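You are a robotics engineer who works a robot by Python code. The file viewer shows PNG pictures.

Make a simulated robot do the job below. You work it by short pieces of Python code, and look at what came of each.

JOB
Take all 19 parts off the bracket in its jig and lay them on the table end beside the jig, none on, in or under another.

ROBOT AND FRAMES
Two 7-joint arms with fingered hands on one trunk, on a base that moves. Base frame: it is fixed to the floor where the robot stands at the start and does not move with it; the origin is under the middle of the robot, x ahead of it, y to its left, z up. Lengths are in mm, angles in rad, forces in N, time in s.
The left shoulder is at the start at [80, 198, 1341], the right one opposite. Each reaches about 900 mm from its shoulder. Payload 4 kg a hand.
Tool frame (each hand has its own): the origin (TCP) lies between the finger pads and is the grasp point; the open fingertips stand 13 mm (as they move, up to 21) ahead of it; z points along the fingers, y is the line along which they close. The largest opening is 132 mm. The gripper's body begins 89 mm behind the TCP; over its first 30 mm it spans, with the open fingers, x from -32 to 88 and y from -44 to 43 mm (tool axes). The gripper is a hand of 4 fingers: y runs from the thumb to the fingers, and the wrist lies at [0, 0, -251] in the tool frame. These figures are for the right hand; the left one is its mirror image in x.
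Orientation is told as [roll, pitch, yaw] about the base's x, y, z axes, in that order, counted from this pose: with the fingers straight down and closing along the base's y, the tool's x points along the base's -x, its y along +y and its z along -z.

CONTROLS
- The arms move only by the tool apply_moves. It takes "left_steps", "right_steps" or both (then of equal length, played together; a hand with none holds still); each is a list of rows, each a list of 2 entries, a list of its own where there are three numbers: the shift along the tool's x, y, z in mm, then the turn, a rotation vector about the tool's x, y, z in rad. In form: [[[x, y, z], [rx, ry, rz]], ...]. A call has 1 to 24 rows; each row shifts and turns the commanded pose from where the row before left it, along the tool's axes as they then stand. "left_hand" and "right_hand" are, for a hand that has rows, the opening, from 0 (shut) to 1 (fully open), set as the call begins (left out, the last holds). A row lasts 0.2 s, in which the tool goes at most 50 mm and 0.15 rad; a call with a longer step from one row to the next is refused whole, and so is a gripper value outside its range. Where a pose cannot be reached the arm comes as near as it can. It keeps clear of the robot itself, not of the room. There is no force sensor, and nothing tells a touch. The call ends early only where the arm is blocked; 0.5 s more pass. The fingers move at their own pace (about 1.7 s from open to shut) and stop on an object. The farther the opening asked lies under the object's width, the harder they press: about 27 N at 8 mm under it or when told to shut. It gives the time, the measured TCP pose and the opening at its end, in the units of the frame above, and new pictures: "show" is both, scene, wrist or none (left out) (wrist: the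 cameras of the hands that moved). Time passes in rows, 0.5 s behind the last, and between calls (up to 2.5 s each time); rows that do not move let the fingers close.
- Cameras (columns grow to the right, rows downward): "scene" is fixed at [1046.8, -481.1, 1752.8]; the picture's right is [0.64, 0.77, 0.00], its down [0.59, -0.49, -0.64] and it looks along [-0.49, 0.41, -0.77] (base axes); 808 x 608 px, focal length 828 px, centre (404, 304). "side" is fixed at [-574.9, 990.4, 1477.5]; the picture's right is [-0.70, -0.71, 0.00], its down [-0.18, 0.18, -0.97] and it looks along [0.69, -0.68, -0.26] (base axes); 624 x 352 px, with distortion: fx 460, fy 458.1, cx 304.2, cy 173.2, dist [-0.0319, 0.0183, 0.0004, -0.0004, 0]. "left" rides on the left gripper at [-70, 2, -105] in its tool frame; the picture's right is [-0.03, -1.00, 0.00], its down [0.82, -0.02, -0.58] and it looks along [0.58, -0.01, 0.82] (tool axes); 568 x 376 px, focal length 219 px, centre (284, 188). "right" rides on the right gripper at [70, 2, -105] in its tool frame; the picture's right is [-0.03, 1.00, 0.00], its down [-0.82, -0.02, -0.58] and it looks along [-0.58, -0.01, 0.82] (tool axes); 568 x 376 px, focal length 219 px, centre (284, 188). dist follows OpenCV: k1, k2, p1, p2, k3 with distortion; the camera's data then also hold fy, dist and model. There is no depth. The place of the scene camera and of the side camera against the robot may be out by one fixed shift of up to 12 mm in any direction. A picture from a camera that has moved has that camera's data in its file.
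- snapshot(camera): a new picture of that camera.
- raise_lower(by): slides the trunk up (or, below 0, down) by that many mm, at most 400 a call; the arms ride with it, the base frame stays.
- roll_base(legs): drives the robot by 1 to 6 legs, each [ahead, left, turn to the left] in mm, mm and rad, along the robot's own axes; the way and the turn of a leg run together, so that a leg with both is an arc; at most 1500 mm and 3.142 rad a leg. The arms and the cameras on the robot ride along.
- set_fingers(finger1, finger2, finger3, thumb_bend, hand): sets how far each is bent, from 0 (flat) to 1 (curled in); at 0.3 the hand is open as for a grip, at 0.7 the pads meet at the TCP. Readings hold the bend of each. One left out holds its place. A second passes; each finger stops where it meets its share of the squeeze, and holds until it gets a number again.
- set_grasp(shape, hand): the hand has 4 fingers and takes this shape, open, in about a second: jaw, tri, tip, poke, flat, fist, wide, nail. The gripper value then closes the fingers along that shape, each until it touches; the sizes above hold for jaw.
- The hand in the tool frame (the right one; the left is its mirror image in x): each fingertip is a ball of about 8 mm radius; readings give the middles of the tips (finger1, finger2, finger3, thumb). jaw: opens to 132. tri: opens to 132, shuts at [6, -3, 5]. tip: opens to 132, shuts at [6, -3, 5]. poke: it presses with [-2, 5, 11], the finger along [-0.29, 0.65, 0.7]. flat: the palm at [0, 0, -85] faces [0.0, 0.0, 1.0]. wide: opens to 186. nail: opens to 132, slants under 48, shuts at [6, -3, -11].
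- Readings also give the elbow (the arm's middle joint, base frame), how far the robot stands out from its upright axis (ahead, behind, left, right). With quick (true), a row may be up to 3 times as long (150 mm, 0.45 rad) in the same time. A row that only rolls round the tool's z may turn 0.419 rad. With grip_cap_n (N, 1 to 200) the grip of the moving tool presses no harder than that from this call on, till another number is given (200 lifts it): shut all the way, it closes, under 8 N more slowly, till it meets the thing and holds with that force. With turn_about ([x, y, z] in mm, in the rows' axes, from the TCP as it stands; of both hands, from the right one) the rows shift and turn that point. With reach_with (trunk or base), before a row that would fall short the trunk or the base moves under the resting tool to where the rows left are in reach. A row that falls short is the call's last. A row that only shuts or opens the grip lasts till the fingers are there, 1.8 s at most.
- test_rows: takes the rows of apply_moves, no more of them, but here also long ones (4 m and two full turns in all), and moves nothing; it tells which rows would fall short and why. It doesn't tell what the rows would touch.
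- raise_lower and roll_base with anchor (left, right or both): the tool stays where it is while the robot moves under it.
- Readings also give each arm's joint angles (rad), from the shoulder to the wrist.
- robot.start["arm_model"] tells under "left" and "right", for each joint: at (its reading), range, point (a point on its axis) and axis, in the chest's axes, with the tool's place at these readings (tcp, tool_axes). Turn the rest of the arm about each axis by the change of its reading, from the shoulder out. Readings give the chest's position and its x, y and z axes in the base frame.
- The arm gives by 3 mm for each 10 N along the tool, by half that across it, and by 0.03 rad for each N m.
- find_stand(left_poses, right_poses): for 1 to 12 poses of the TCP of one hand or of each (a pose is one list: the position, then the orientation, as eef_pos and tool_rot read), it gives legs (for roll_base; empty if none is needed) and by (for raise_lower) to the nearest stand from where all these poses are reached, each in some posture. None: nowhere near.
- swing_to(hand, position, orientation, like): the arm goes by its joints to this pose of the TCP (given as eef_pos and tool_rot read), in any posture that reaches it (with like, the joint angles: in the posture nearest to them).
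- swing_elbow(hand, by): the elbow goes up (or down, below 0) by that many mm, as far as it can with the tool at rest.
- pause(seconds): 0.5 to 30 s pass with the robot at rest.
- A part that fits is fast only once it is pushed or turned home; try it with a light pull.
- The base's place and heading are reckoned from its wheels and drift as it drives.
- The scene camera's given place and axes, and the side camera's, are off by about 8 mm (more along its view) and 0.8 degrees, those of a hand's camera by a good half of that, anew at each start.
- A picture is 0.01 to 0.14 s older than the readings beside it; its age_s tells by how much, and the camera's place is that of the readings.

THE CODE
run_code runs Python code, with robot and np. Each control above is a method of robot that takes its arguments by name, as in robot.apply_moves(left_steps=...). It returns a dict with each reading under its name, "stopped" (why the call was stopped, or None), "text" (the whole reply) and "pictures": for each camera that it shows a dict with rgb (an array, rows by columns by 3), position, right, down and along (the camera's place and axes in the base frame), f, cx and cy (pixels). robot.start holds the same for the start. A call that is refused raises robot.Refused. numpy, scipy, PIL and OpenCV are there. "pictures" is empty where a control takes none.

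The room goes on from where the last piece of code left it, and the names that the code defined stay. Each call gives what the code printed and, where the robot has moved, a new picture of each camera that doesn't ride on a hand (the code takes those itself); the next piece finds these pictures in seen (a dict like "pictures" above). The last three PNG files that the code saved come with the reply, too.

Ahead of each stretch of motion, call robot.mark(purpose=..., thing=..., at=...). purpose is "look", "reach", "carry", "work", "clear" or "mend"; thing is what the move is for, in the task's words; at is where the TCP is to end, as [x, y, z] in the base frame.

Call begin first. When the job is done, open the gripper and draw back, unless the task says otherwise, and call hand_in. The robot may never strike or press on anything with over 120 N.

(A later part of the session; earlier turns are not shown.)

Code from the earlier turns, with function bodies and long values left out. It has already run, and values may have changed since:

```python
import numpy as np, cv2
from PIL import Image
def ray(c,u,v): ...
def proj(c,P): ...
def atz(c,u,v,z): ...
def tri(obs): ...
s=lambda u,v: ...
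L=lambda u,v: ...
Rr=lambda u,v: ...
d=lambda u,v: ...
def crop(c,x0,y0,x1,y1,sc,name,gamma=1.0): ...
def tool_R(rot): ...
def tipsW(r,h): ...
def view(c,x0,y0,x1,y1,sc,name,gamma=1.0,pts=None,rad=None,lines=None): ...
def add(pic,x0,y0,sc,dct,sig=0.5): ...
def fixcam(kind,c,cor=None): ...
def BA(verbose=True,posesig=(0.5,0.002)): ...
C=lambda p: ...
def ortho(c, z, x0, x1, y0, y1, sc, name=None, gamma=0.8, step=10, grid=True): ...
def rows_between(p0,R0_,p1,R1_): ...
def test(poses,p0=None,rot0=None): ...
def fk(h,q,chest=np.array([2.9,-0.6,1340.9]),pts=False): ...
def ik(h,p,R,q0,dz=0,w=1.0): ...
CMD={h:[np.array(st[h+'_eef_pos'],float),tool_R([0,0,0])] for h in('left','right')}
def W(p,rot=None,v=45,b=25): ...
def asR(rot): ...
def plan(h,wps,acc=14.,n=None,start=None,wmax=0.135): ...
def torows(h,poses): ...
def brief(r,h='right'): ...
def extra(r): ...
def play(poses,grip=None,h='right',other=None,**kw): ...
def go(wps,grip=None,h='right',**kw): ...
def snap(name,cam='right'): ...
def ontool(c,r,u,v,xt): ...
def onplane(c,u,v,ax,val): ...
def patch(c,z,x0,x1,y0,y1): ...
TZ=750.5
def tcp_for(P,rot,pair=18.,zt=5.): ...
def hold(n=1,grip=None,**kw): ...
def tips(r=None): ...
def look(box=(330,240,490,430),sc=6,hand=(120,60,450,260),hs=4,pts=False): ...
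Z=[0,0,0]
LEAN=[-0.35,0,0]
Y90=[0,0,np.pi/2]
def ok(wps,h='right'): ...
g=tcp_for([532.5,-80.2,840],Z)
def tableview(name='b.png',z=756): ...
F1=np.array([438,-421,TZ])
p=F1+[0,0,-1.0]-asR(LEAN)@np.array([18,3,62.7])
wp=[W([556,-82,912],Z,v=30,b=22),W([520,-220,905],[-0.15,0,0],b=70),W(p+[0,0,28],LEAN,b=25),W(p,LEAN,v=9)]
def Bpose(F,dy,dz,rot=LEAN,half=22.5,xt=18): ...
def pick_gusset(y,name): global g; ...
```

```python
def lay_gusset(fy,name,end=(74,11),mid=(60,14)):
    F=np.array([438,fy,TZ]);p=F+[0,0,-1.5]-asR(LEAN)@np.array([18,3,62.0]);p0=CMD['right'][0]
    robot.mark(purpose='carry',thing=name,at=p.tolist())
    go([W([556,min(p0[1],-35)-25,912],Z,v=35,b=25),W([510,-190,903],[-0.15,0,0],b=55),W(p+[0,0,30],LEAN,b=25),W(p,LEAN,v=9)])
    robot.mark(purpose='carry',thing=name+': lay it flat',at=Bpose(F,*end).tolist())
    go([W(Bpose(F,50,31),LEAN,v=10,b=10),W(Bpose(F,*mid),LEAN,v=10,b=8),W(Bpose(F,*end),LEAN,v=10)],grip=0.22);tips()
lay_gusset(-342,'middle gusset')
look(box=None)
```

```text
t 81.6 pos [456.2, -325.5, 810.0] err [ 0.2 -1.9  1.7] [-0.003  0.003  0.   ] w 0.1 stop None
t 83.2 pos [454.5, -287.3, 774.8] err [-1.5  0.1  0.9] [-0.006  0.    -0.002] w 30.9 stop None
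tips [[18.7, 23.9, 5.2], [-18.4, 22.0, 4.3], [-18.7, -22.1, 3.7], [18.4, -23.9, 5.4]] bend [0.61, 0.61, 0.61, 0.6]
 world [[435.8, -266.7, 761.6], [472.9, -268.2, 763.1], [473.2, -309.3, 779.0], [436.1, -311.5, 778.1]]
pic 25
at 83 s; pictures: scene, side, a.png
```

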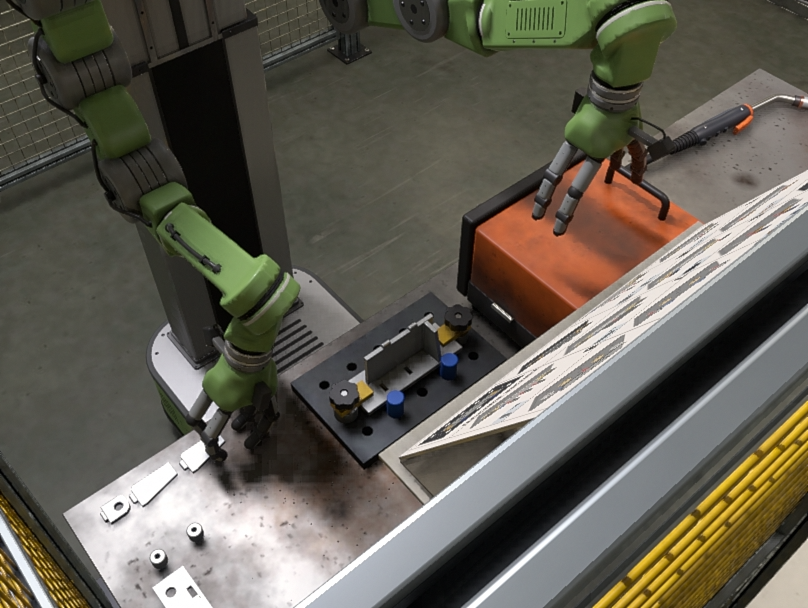

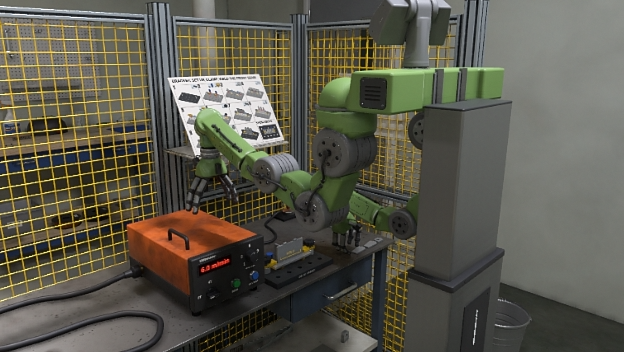

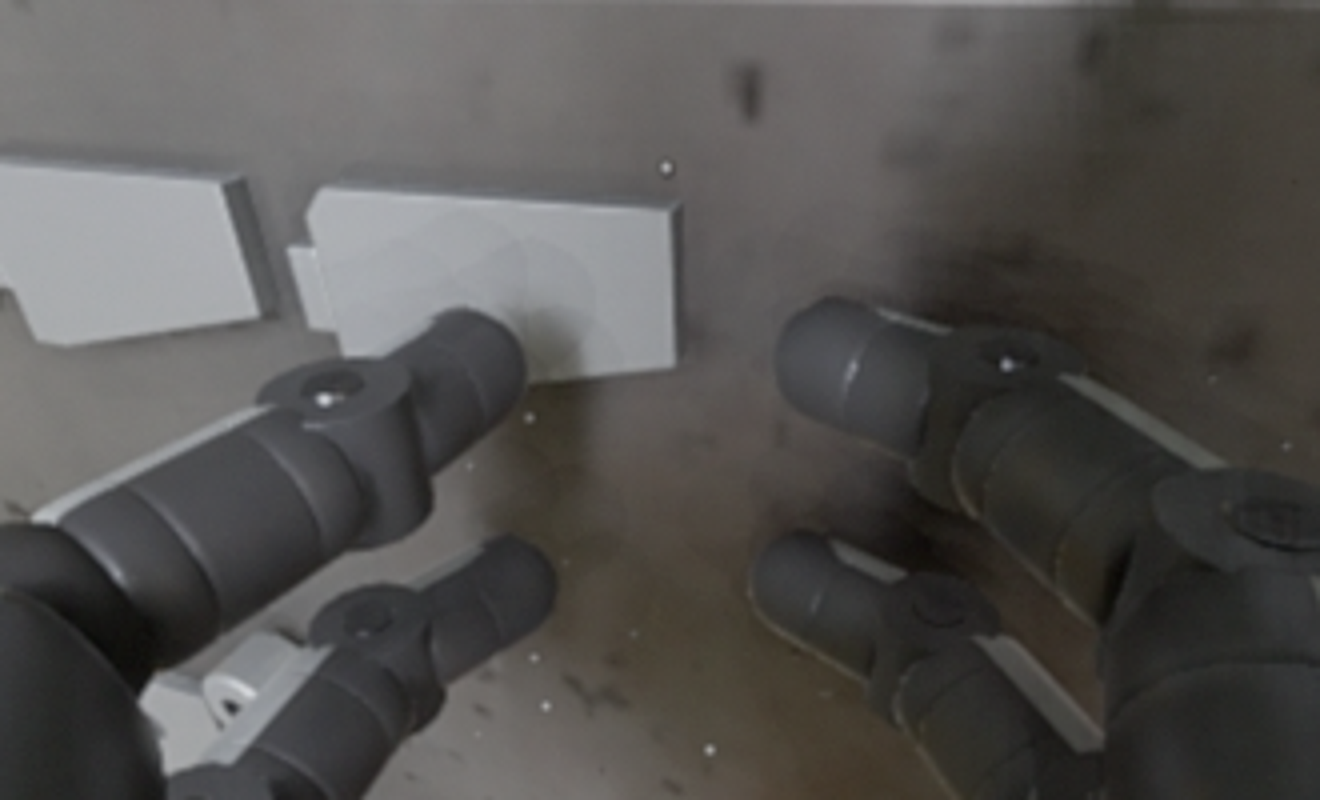

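```python
pick_gusset(9.6,'third gusset')
```

```text
t 86.6 pos [550.6, 8.0, 844.8] err [-0.1 -1.6 -0.2] [-0.004  0.    -0.001] w 14.2 stop None
tips [[18.2, 15.3, 5.8], [-18.5, 16.4, 6.3], [-18.5, -14.5, 6.1], [17.9, -14.5, 5.3]] bend [0.66, 0.65, 0.65, 0.66]
 world [[532.4, 23.3, 838.9], [569.1, 24.4, 838.4], [569.1, -6.5, 838.8], [532.7, -6.5, 839.6]]
pic 26
t 87.9 pos [550.6, 8.1, 844.6] err [-0.1 -1.5 -0.4] [-0.004  0.    -0.001] w 0.0 stop None
tips [[19.1, 9.1, 5.1], [-17.4, 4.1, 3.4], [-17.6, -3.9, 3.4], [18.1, -6.3, 3.6]] bend [0.7, 0.71, 0.72, 0.7]
 world [[531.5, 17.2, 839.5], [568.0, 12.2, 841.2], [568.2, 4.2, 841.2], [532.5, 1.8, 841.0]]
t 89.2 pos [552.2, 9.5, 868.0] err [-0.5 -0.1  1. ] [-0.004 -0.001  0.001] w 0.0 stop None
tips [[19.1, 9.1, 5.1], [-17.4, 4.1, 3.4], [-17.6, -3.9, 3.4], [18.1, -6.3, 3.6]] bend [0.7, 0.71, 0.72, 0.7]
 world [[533.1, 18.6, 862.8], [569.6, 13.6, 864.6], [569.8, 5.6, 864.6], [534.1, 3.2, 864.4]]
pic 27
at 89 s; pictures: scene, side, c.png, a.png, b.png
```

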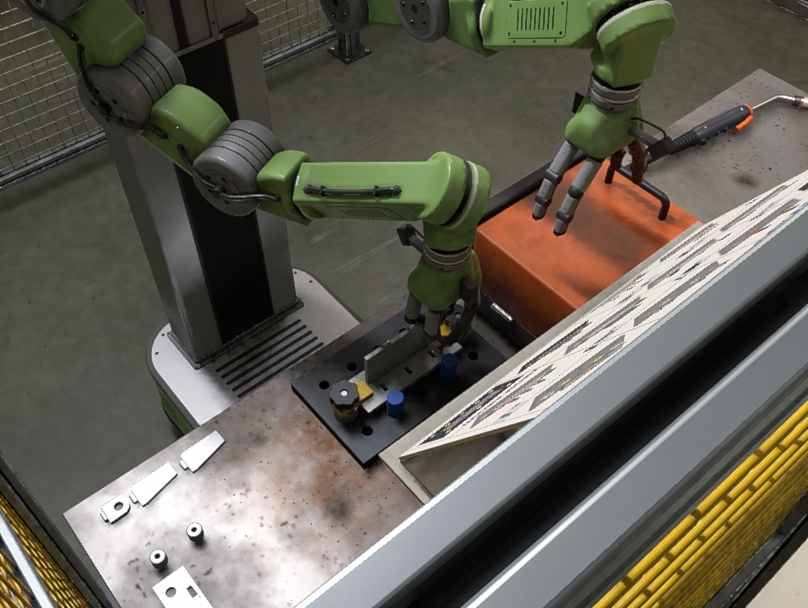

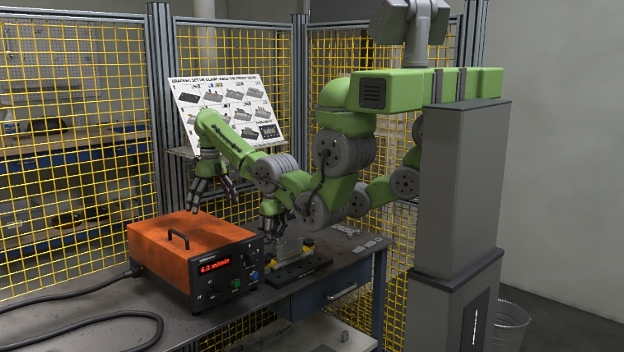

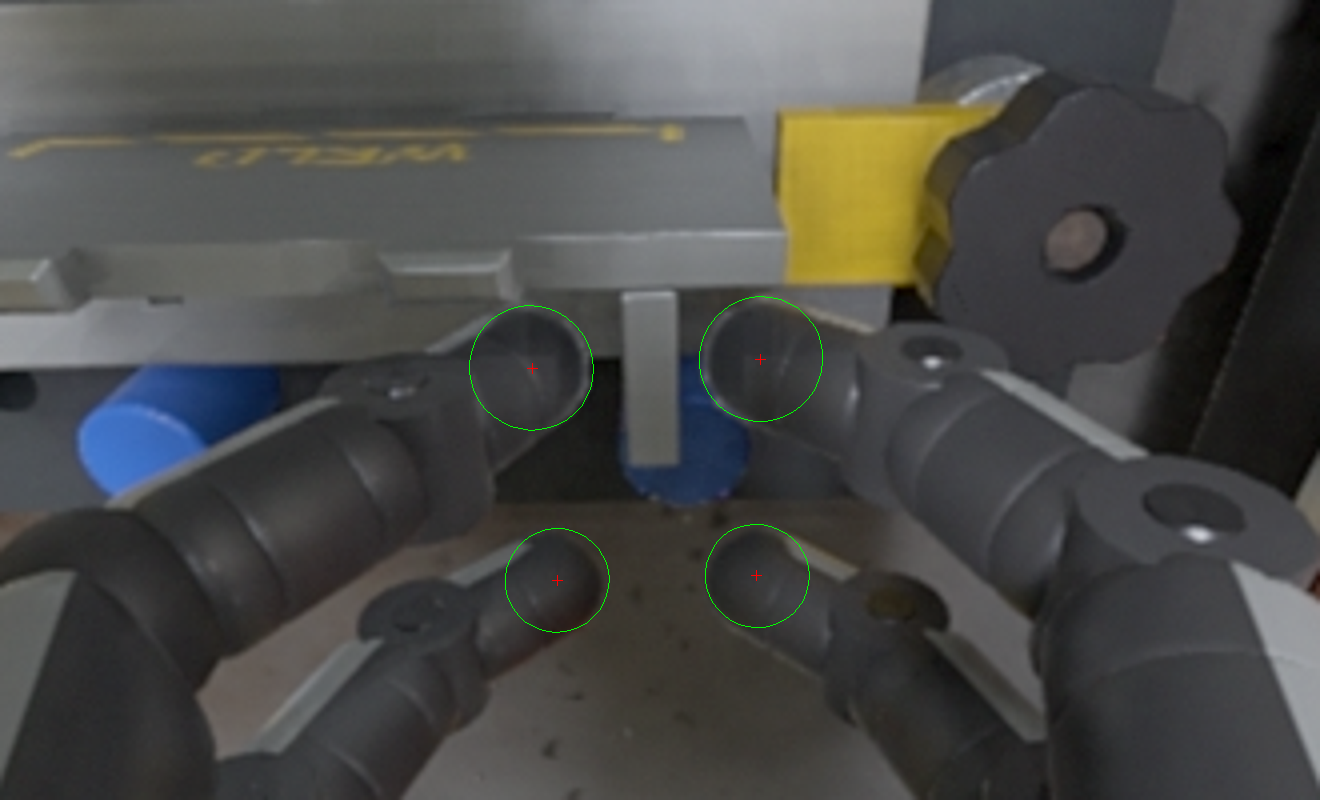

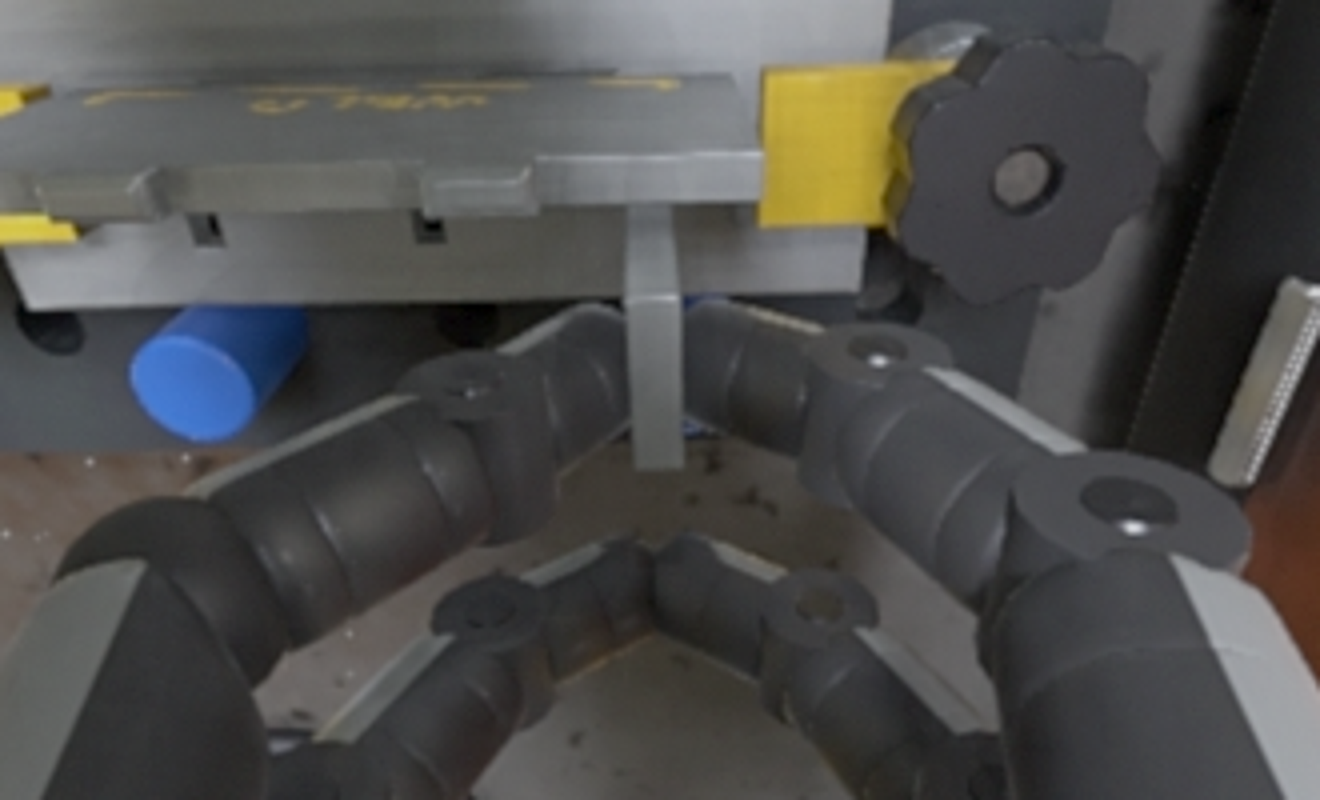

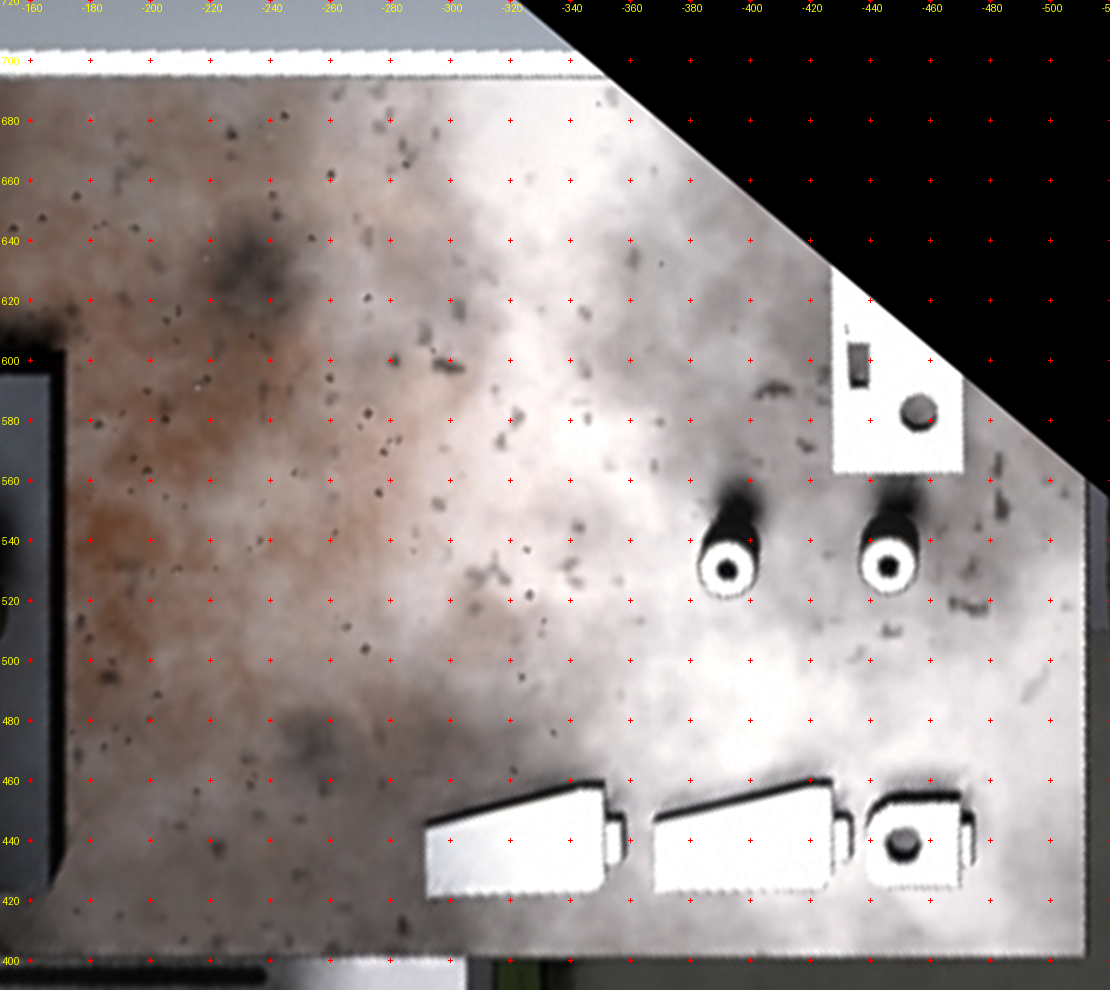

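```python
F=np.array([438,-265,TZ]);p=F+[0,0,-1.0]-asR(LEAN)@np.array([18,3,61.5]);name='third gusset'
robot.mark(purpose='carry',thing=name,at=p.tolist())
go([W([558,-20,908],Z,v=35,b=25),W([552,-110,912],[-0.06,0,0],b=45),W([488,-205,895],[-0.25,0,0],b=40),W(p+[0,0,30],LEAN,b=22),W(p,LEAN,v=9)])
end=(66,18.5)
robot.mark(purpose='carry',thing=name+': lay it flat',at=Bpose(F,*end).tolist())
go([W(Bpose(F,49,32),LEAN,v=10,b=8),W(Bpose(F,57,20),LEAN,v=10,b=6),W(Bpose(F,*end),LEAN,v=10)],grip=0.22);tips()
look(box=(200,360,360,500),sc=7)
```

```text
t 92.3 pos [454.7, -248.0, 810.2] err [-1.3 -1.3  1.9] [-0.004  0.001 -0.004] w 0.0 stop None
t 93.8 pos [454.9, -220.0, 782.4] err [-1.1 -1.6  1. ] [-0.004  0.001 -0.004] w 31.2 stop None
tips [[18.6, 25.5, 4.2], [-17.9, 22.2, 5.7], [-18.1, -21.8, 5.3], [17.5, -23.2, 5.3]] bend [0.59, 0.62, 0.62, 0.6]
 world [[436.4, -197.5, 769.6], [472.9, -201.2, 769.3], [472.9, -242.4, 785.0], [437.3, -243.5, 785.5]]
pic 28
at 94 s; pictures: scene, side, a.png, b.png
```

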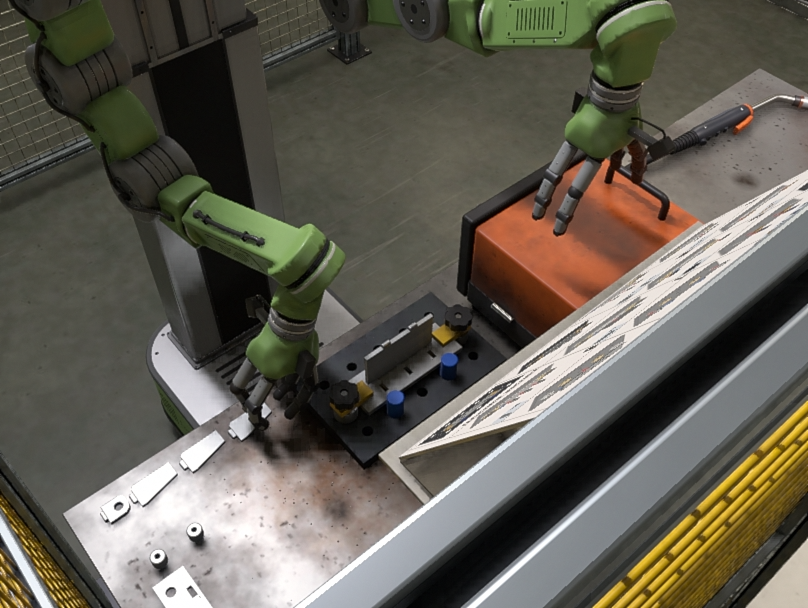

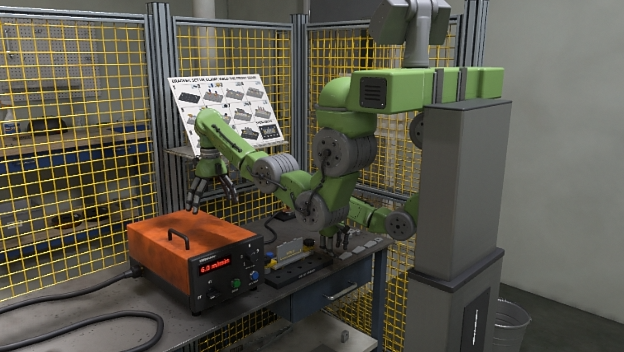

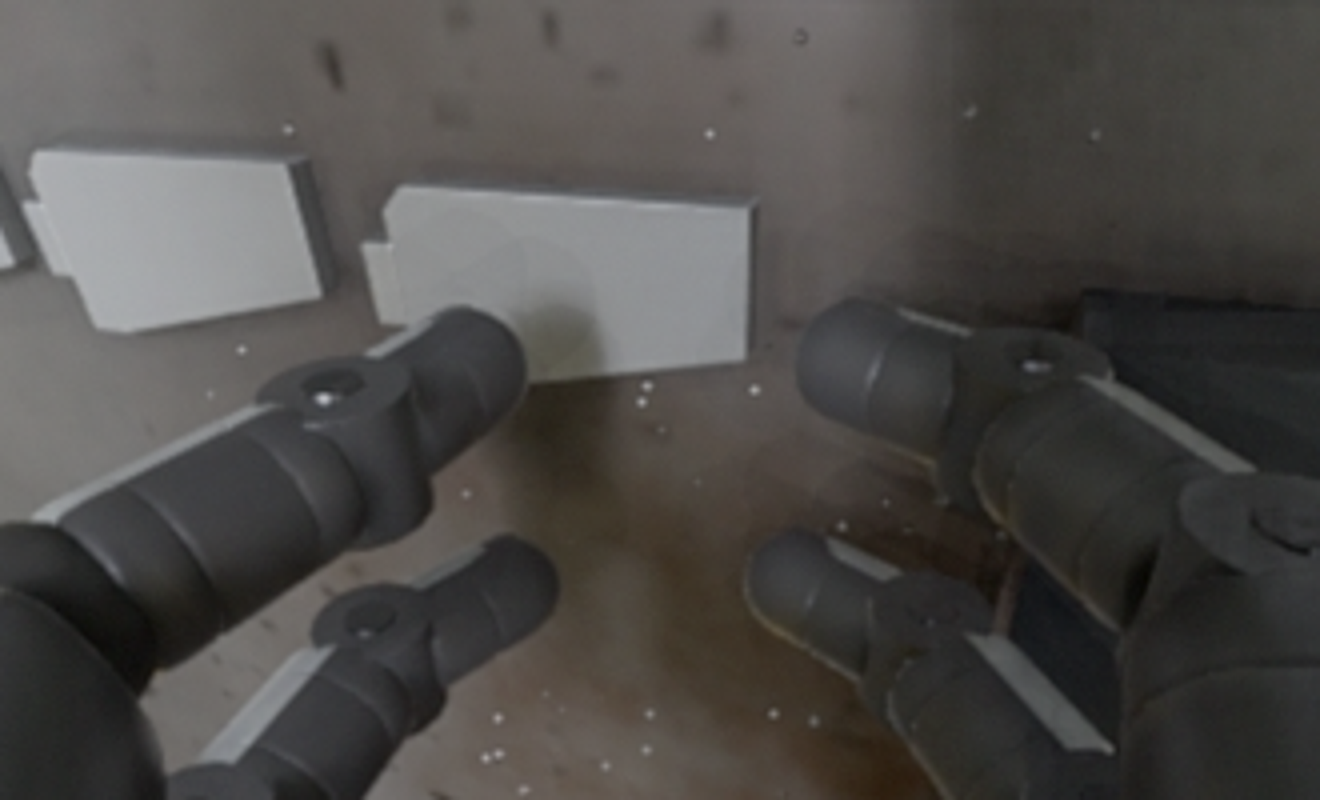

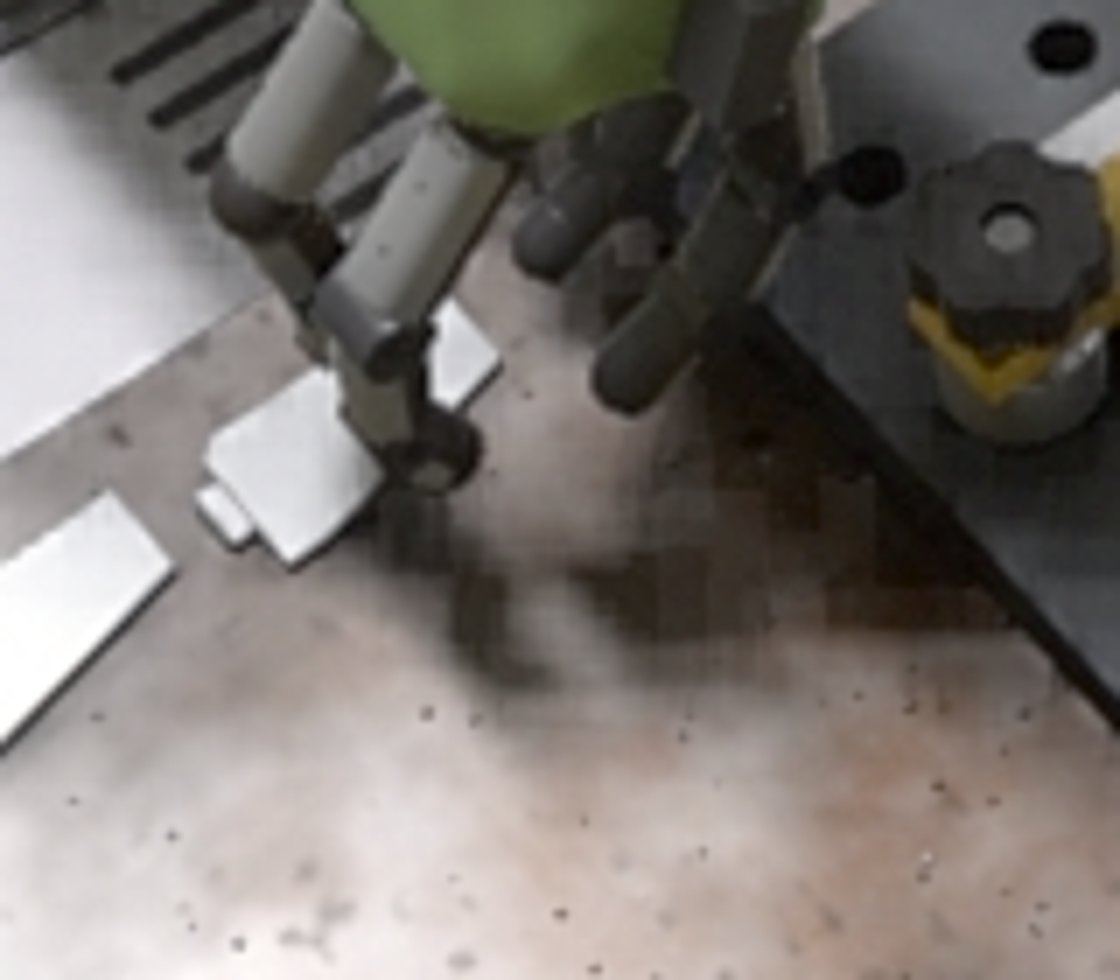

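```python
g=tcp_for([514.4,-35.3,839.5],Y90,pair=0);p0=CMD['right'][0]
wp=[W(p0+[0,3,78],[-0.25,0,0.25],v=35,b=30),W([495,-130,888],[-0.05,0,1.0],b=45),W(g+[0,0,40],Y90,b=16),W(g,Y90,v=9)]
if ok(wp):
    robot.mark(purpose='reach',thing='web',at=g.tolist())
    go(wp,grip=0.14);tips()
    look(box=None,pts=True);Image.open('a.png').save('c.png')
    hold(2,grip=0);tips()
    robot.mark(purpose='work',thing='web: pull it out of the base plate',at=(g+[0,0,22]).tolist())
    go([W(g+[0,0,10],v=4,b=0),W(g+[0,0,22],v=9)]);tips()
    look()
```

```text
every row is in reach
t 98.1 pos [513.2, -36.7, 844.7] err [-1.2 -1.4  0.2] [-0.002  0.002 -0.005] w 17.6 stop None
tips [[18.0, 16.7, 5.0], [-18.9, 16.6, 4.5], [-17.0, -17.3, 5.8], [18.6, -17.0, 6.4]] bend [0.65, 0.64, 0.65, 0.65]
 world [[496.4, -54.6, 839.8], [496.7, -17.7, 840.2], [530.6, -19.8, 838.8], [530.1, -55.4, 838.3]]
pic 29
t 99.8 pos [512.2, -36.7, 845.6] err [-2.2 -1.4  1.1] [-0.003  0.002 -0.003] w 0.1 stop None
tips [[17.8, 8.2, 4.5], [-18.3, 8.9, 4.7], [-17.7, -6.8, 3.3], [17.9, -6.9, 5.5]] bend [0.7, 0.7, 0.71, 0.7]
 world [[503.9, -54.5, 841.2], [503.3, -18.4, 840.9], [519.0, -19.0, 842.2], [519.0, -54.6, 840.1]]
t 101.8 pos [513.8, -36.3, 868.5] err [-0.6 -1.   2. ] [-0.002  0.001 -0.005] w 0.1 stop None
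tips [[17.8, 8.2, 4.5], [-18.3, 8.9, 4.7], [-17.7, -6.8, 3.3], [17.9, -6.9, 5.5]] bend [0.7, 0.7, 0.71, 0.7]
 world [[505.5, -54.1, 864.0], [505.0, -18.0, 863.8], [520.7, -18.6, 865.2], [520.6, -54.2, 863.0]]
pic 30
at 102 s; pictures: scene, side, c.png, a.png, b.png
```

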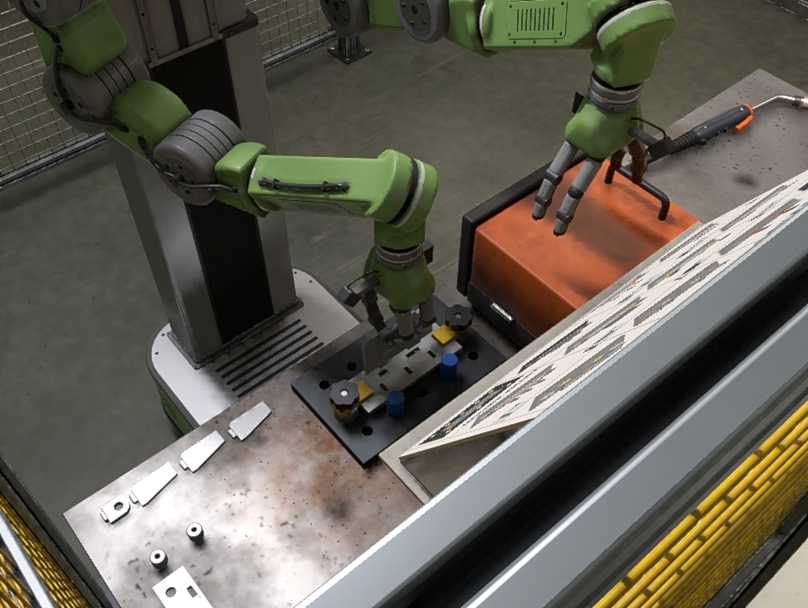

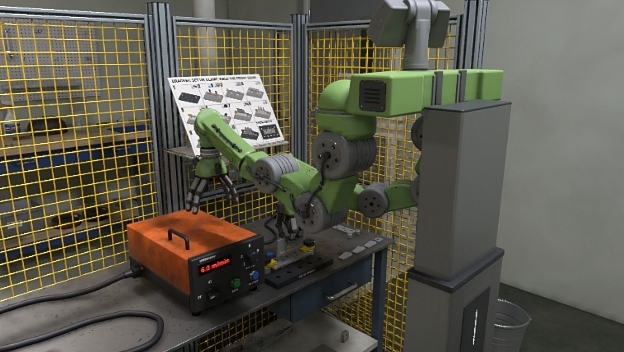

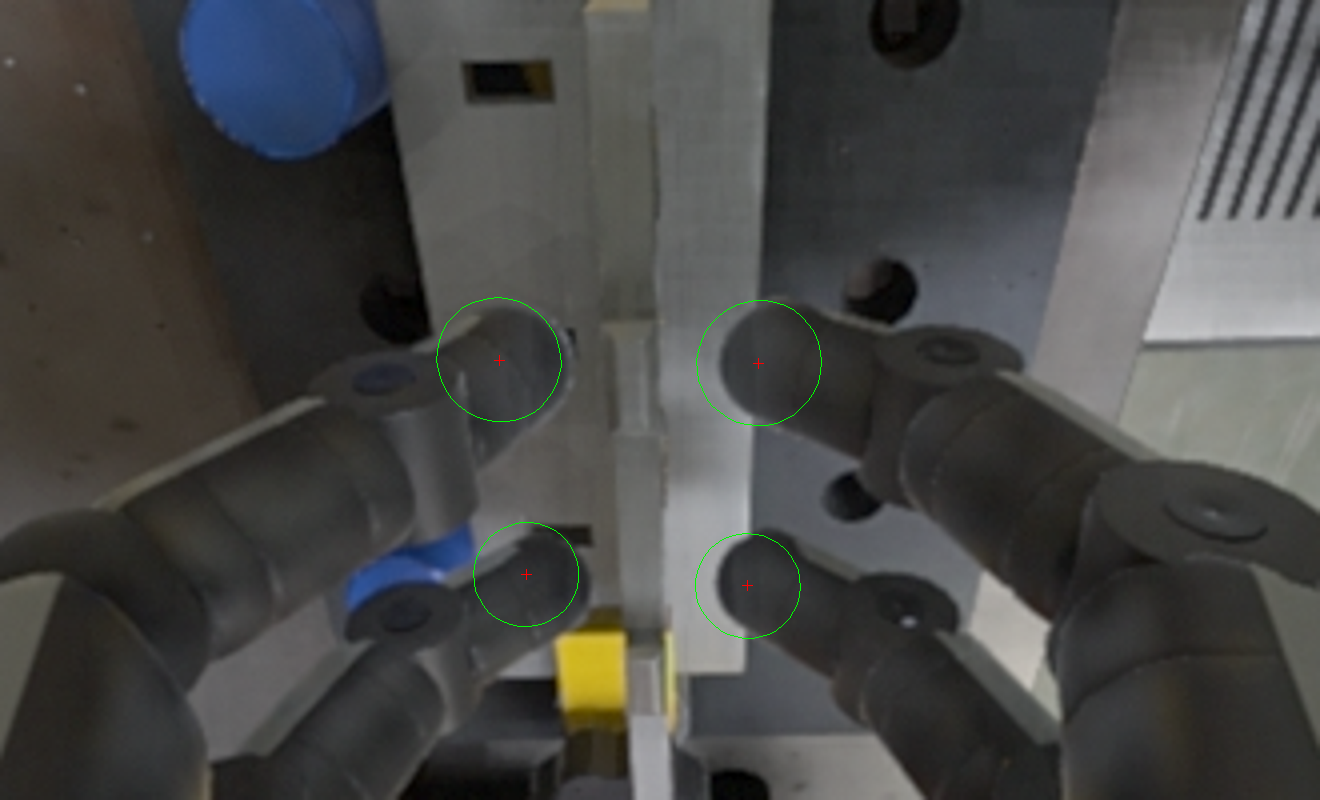

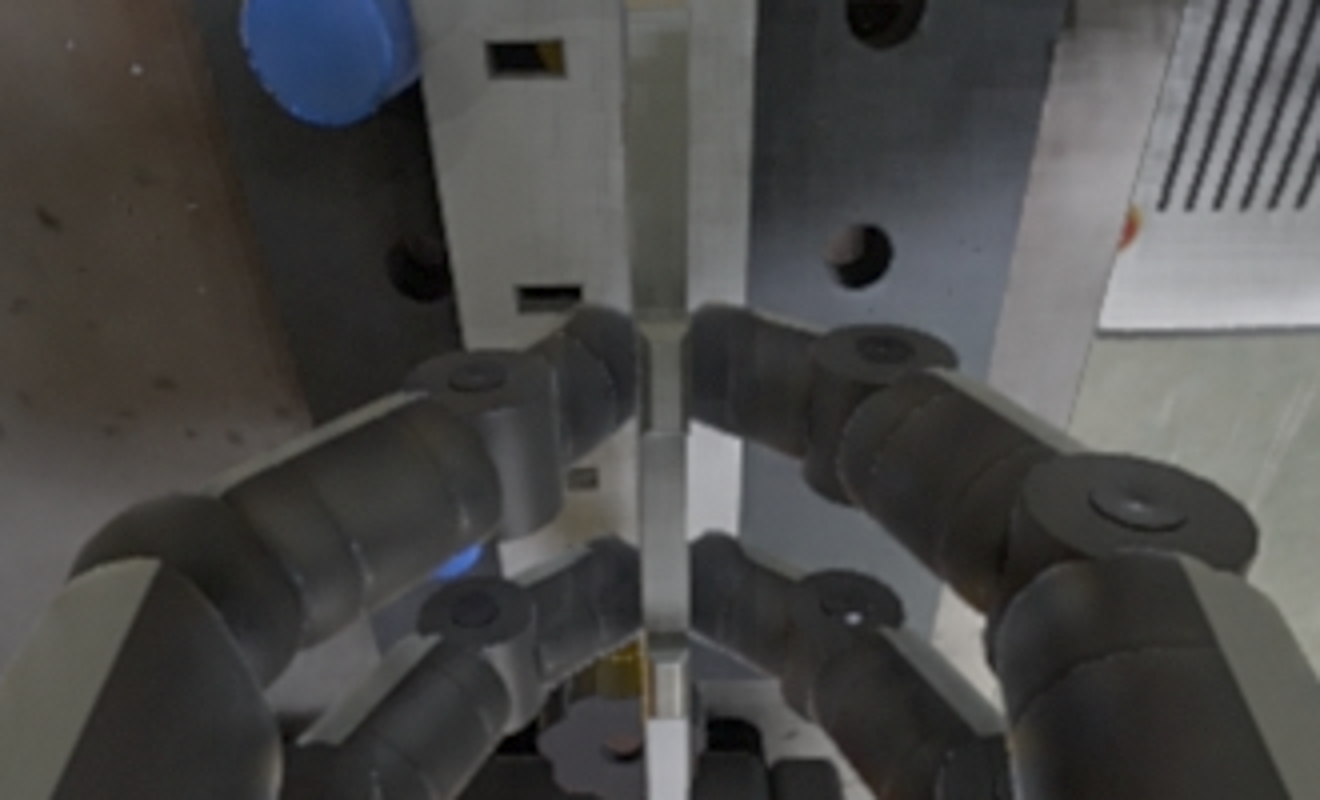

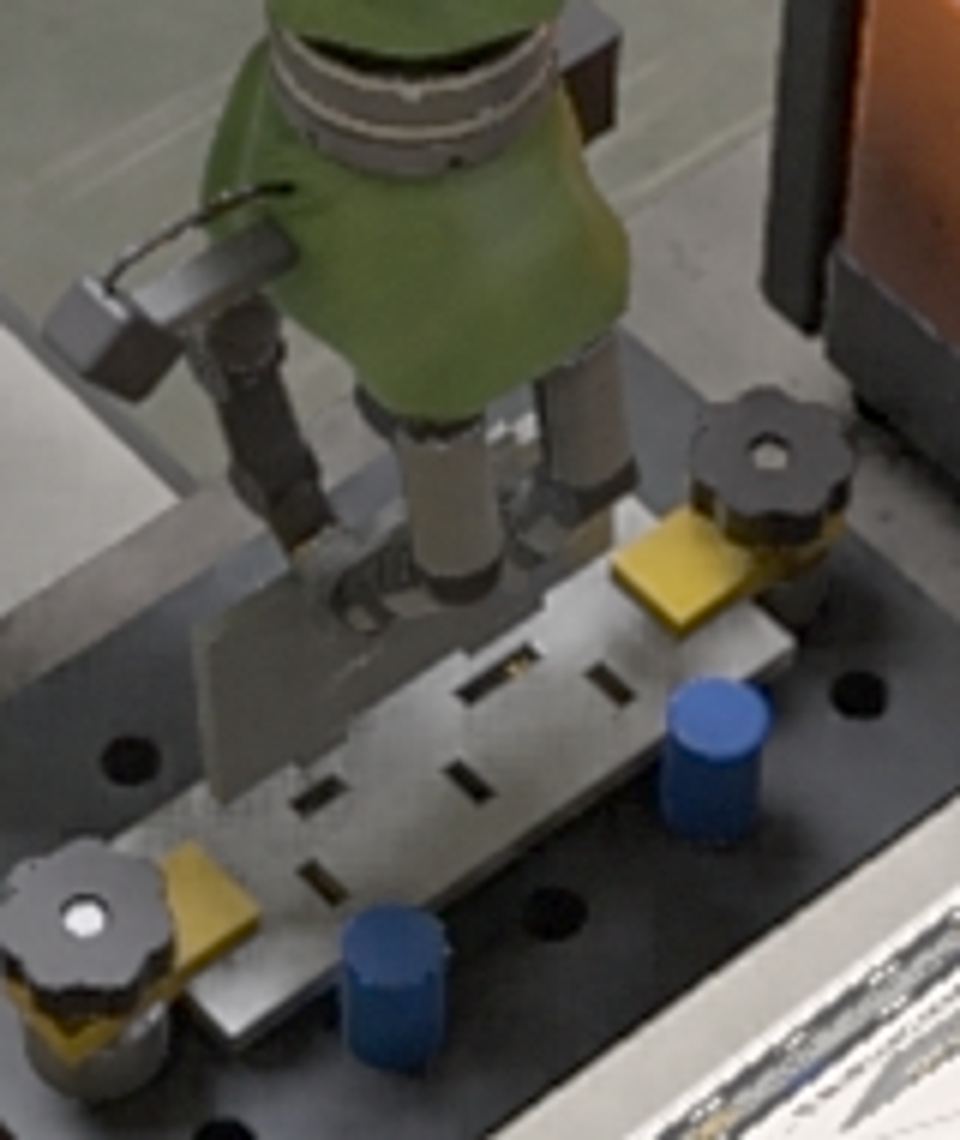

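```python
F=np.array([630,-398,TZ]);p=F+[0,0,-1.3]-asR(LEAN)@np.array([0,3,61.5])
wp=[W([516,-40,912],[0,0,1.5],v=30,b=22),W([590,-240,895],[-0.1,0,0.5],b=70),W(p+[0,0,32],LEAN,b=22),W(p,LEAN,v=9)]
if ok(wp):
    robot.mark(purpose='carry',thing='web',at=p.tolist())
    go(wp);look(box=None);Image.open('a.png').save('c.png')
    e=Bpose(F,77,11,xt=0)
    robot.mark(purpose='carry',thing='web: lay it flat',at=e.tolist())
    go([W(Bpose(F,51,32,xt=0),LEAN,v=10,b=10),W(Bpose(F,62,14,xt=0),LEAN,v=10,b=8),W(e,LEAN,v=10)],grip=0.22);tips()
    look(box=None,hand=(0,0,568,376),hs=2.5)
    ortho(C('r5'),821,490,560,-175,-105,12,'b.png',0.6)
```

```text
every row is in reach
t 106.7 pos [629.7, -380.4, 809.9] err [-0.3 -0.7  1.9] [ 0.002 -0.001  0.   ] w 0.1 stop None
pic 31
t 108.4 pos [628.6, -340.8, 775.8] err [-1.4 -0.4  1.9] [-0.    -0.003  0.   ] w 31.1 stop None
tips [[19.2, 24.5, 5.0], [-17.4, 24.5, 4.6], [-18.4, -22.7, 4.6], [18.3, -22.3, 5.3]] bend [0.6, 0.6, 0.61, 0.61]
 world [[609.4, -319.5, 762.6], [646.0, -319.4, 763.1], [647.0, -363.7, 779.3], [610.3, -363.6, 778.4]]
pic 32
at 108 s; pictures: scene, side, c.png, a.png, b.png
```

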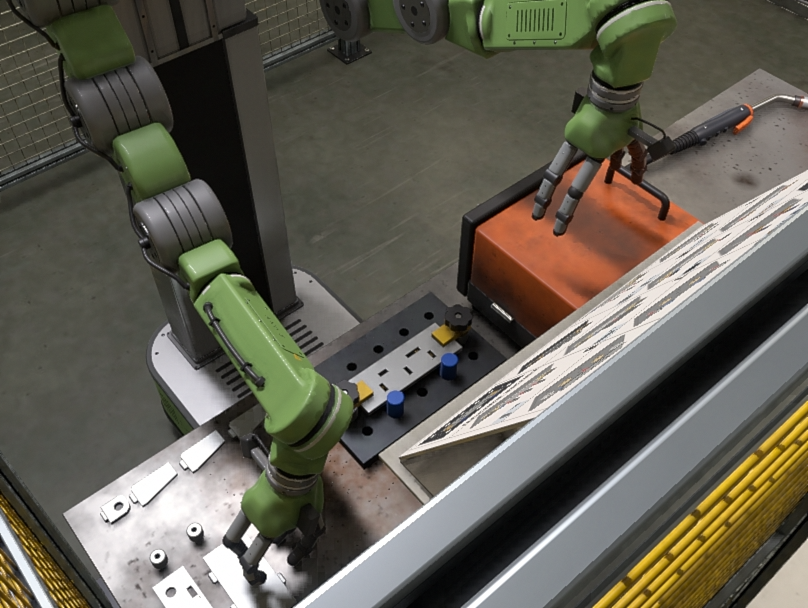

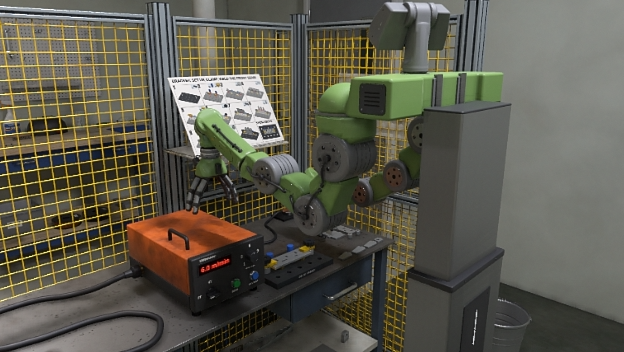

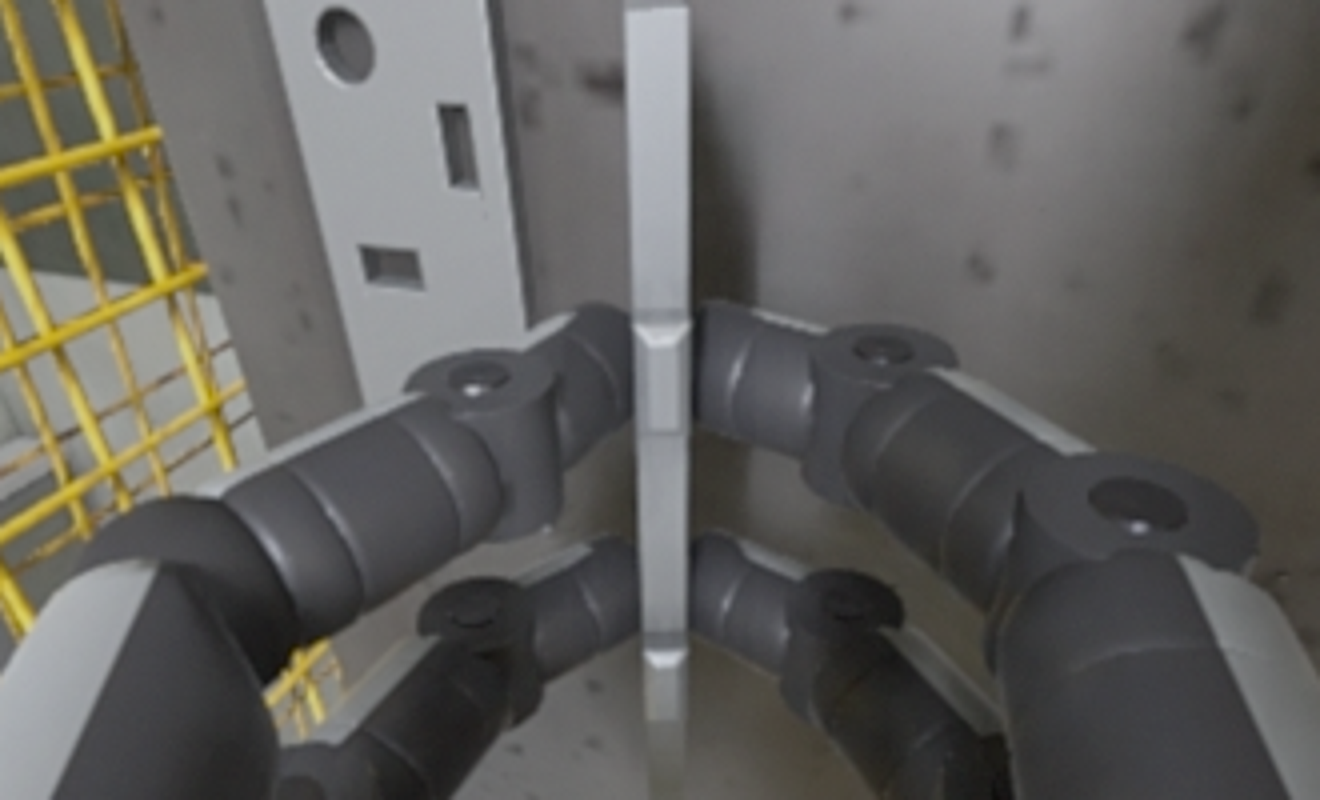

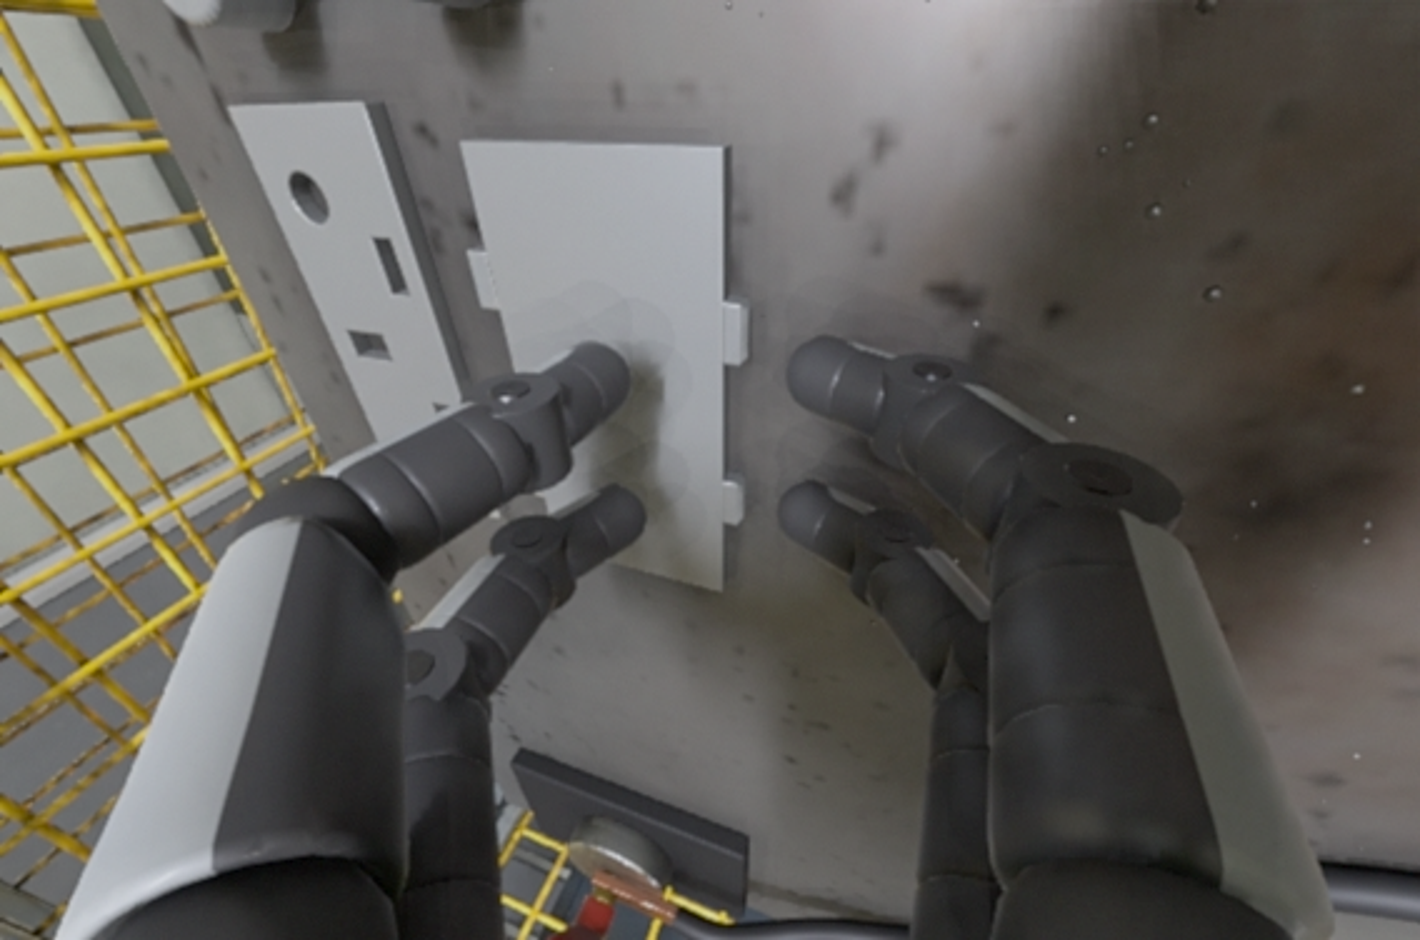

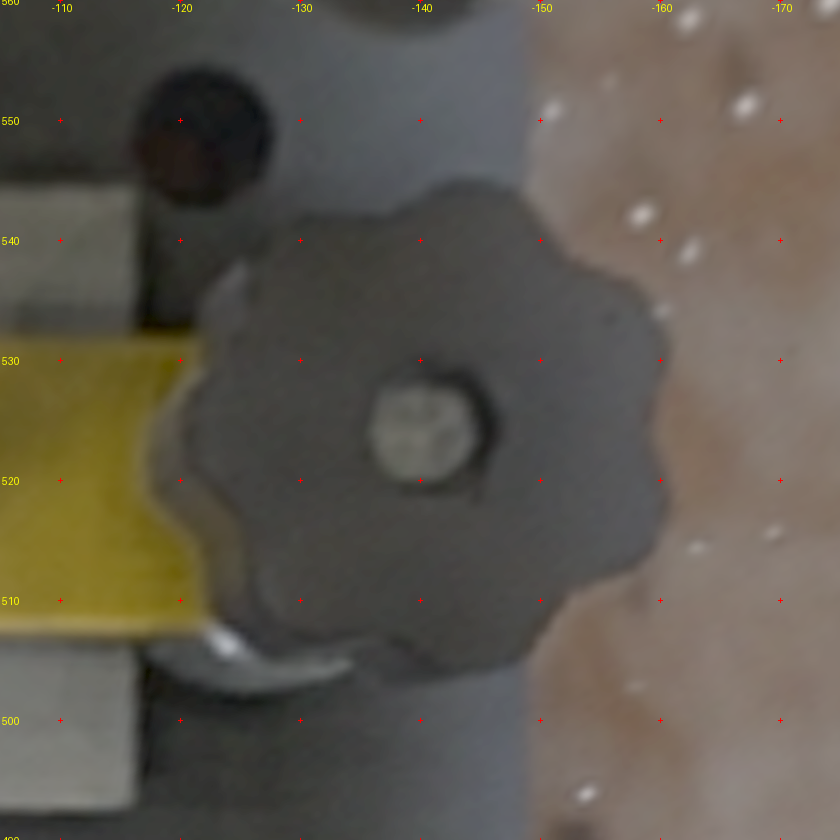

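```python
K1=np.array([523.4,-140.3,813.5]);yaw0=-2.0
g=tcp_for(K1,[0,0,yaw0],pair=0);p0=CMD['right'][0]
wp=[W(p0+[-3,12,45],[-0.3,0,-0.2],v=30,b=25),W([560,-210,860],[-0.08,0,-1.3],b=45),W(g+[0,0,34],[0,0,yaw0],b=14),W(g,[0,0,yaw0],v=9)]
if ok(wp):
    robot.mark(purpose='reach',thing='right knob',at=g.tolist())
    r=go(wp,grip=0.32);tips();print([l for l in r['text'].split('\n') if 'allow' in l or 'joint' in l])
    look(box=(290,330,420,450),sc=8,pts=True)
```

```text
every row is in reach
t 113.1 pos [521.5, -142.2, 820.3] err [-1.9 -1.9  1.8] [ 0.001 -0.    -0.   ] w 43.2 stop None
tips [[18.1, 29.4, 5.0], [-18.0, 28.9, 5.4], [-18.1, -30.3, 4.9], [17.5, -28.5, 5.4]] bend [0.57, 0.57, 0.57, 0.56]
 world [[555.8, -138.0, 815.3], [540.3, -170.6, 814.9], [486.4, -146.0, 815.4], [502.9, -114.4, 814.9]]
['left_joint angles: [0.033, 0.394, 1.314, 0.318, 1.962, 2.735, -2.782]', 'right_joint angles: [-0.126, 0.23, 0.255, 1.503, 2.058, 2.623, 2.615]', "right joints allow a turn about the tool's z of: [0.524, -6.109]"]
pic 33
at 113 s; pictures: scene, side, a.png, b.png
```

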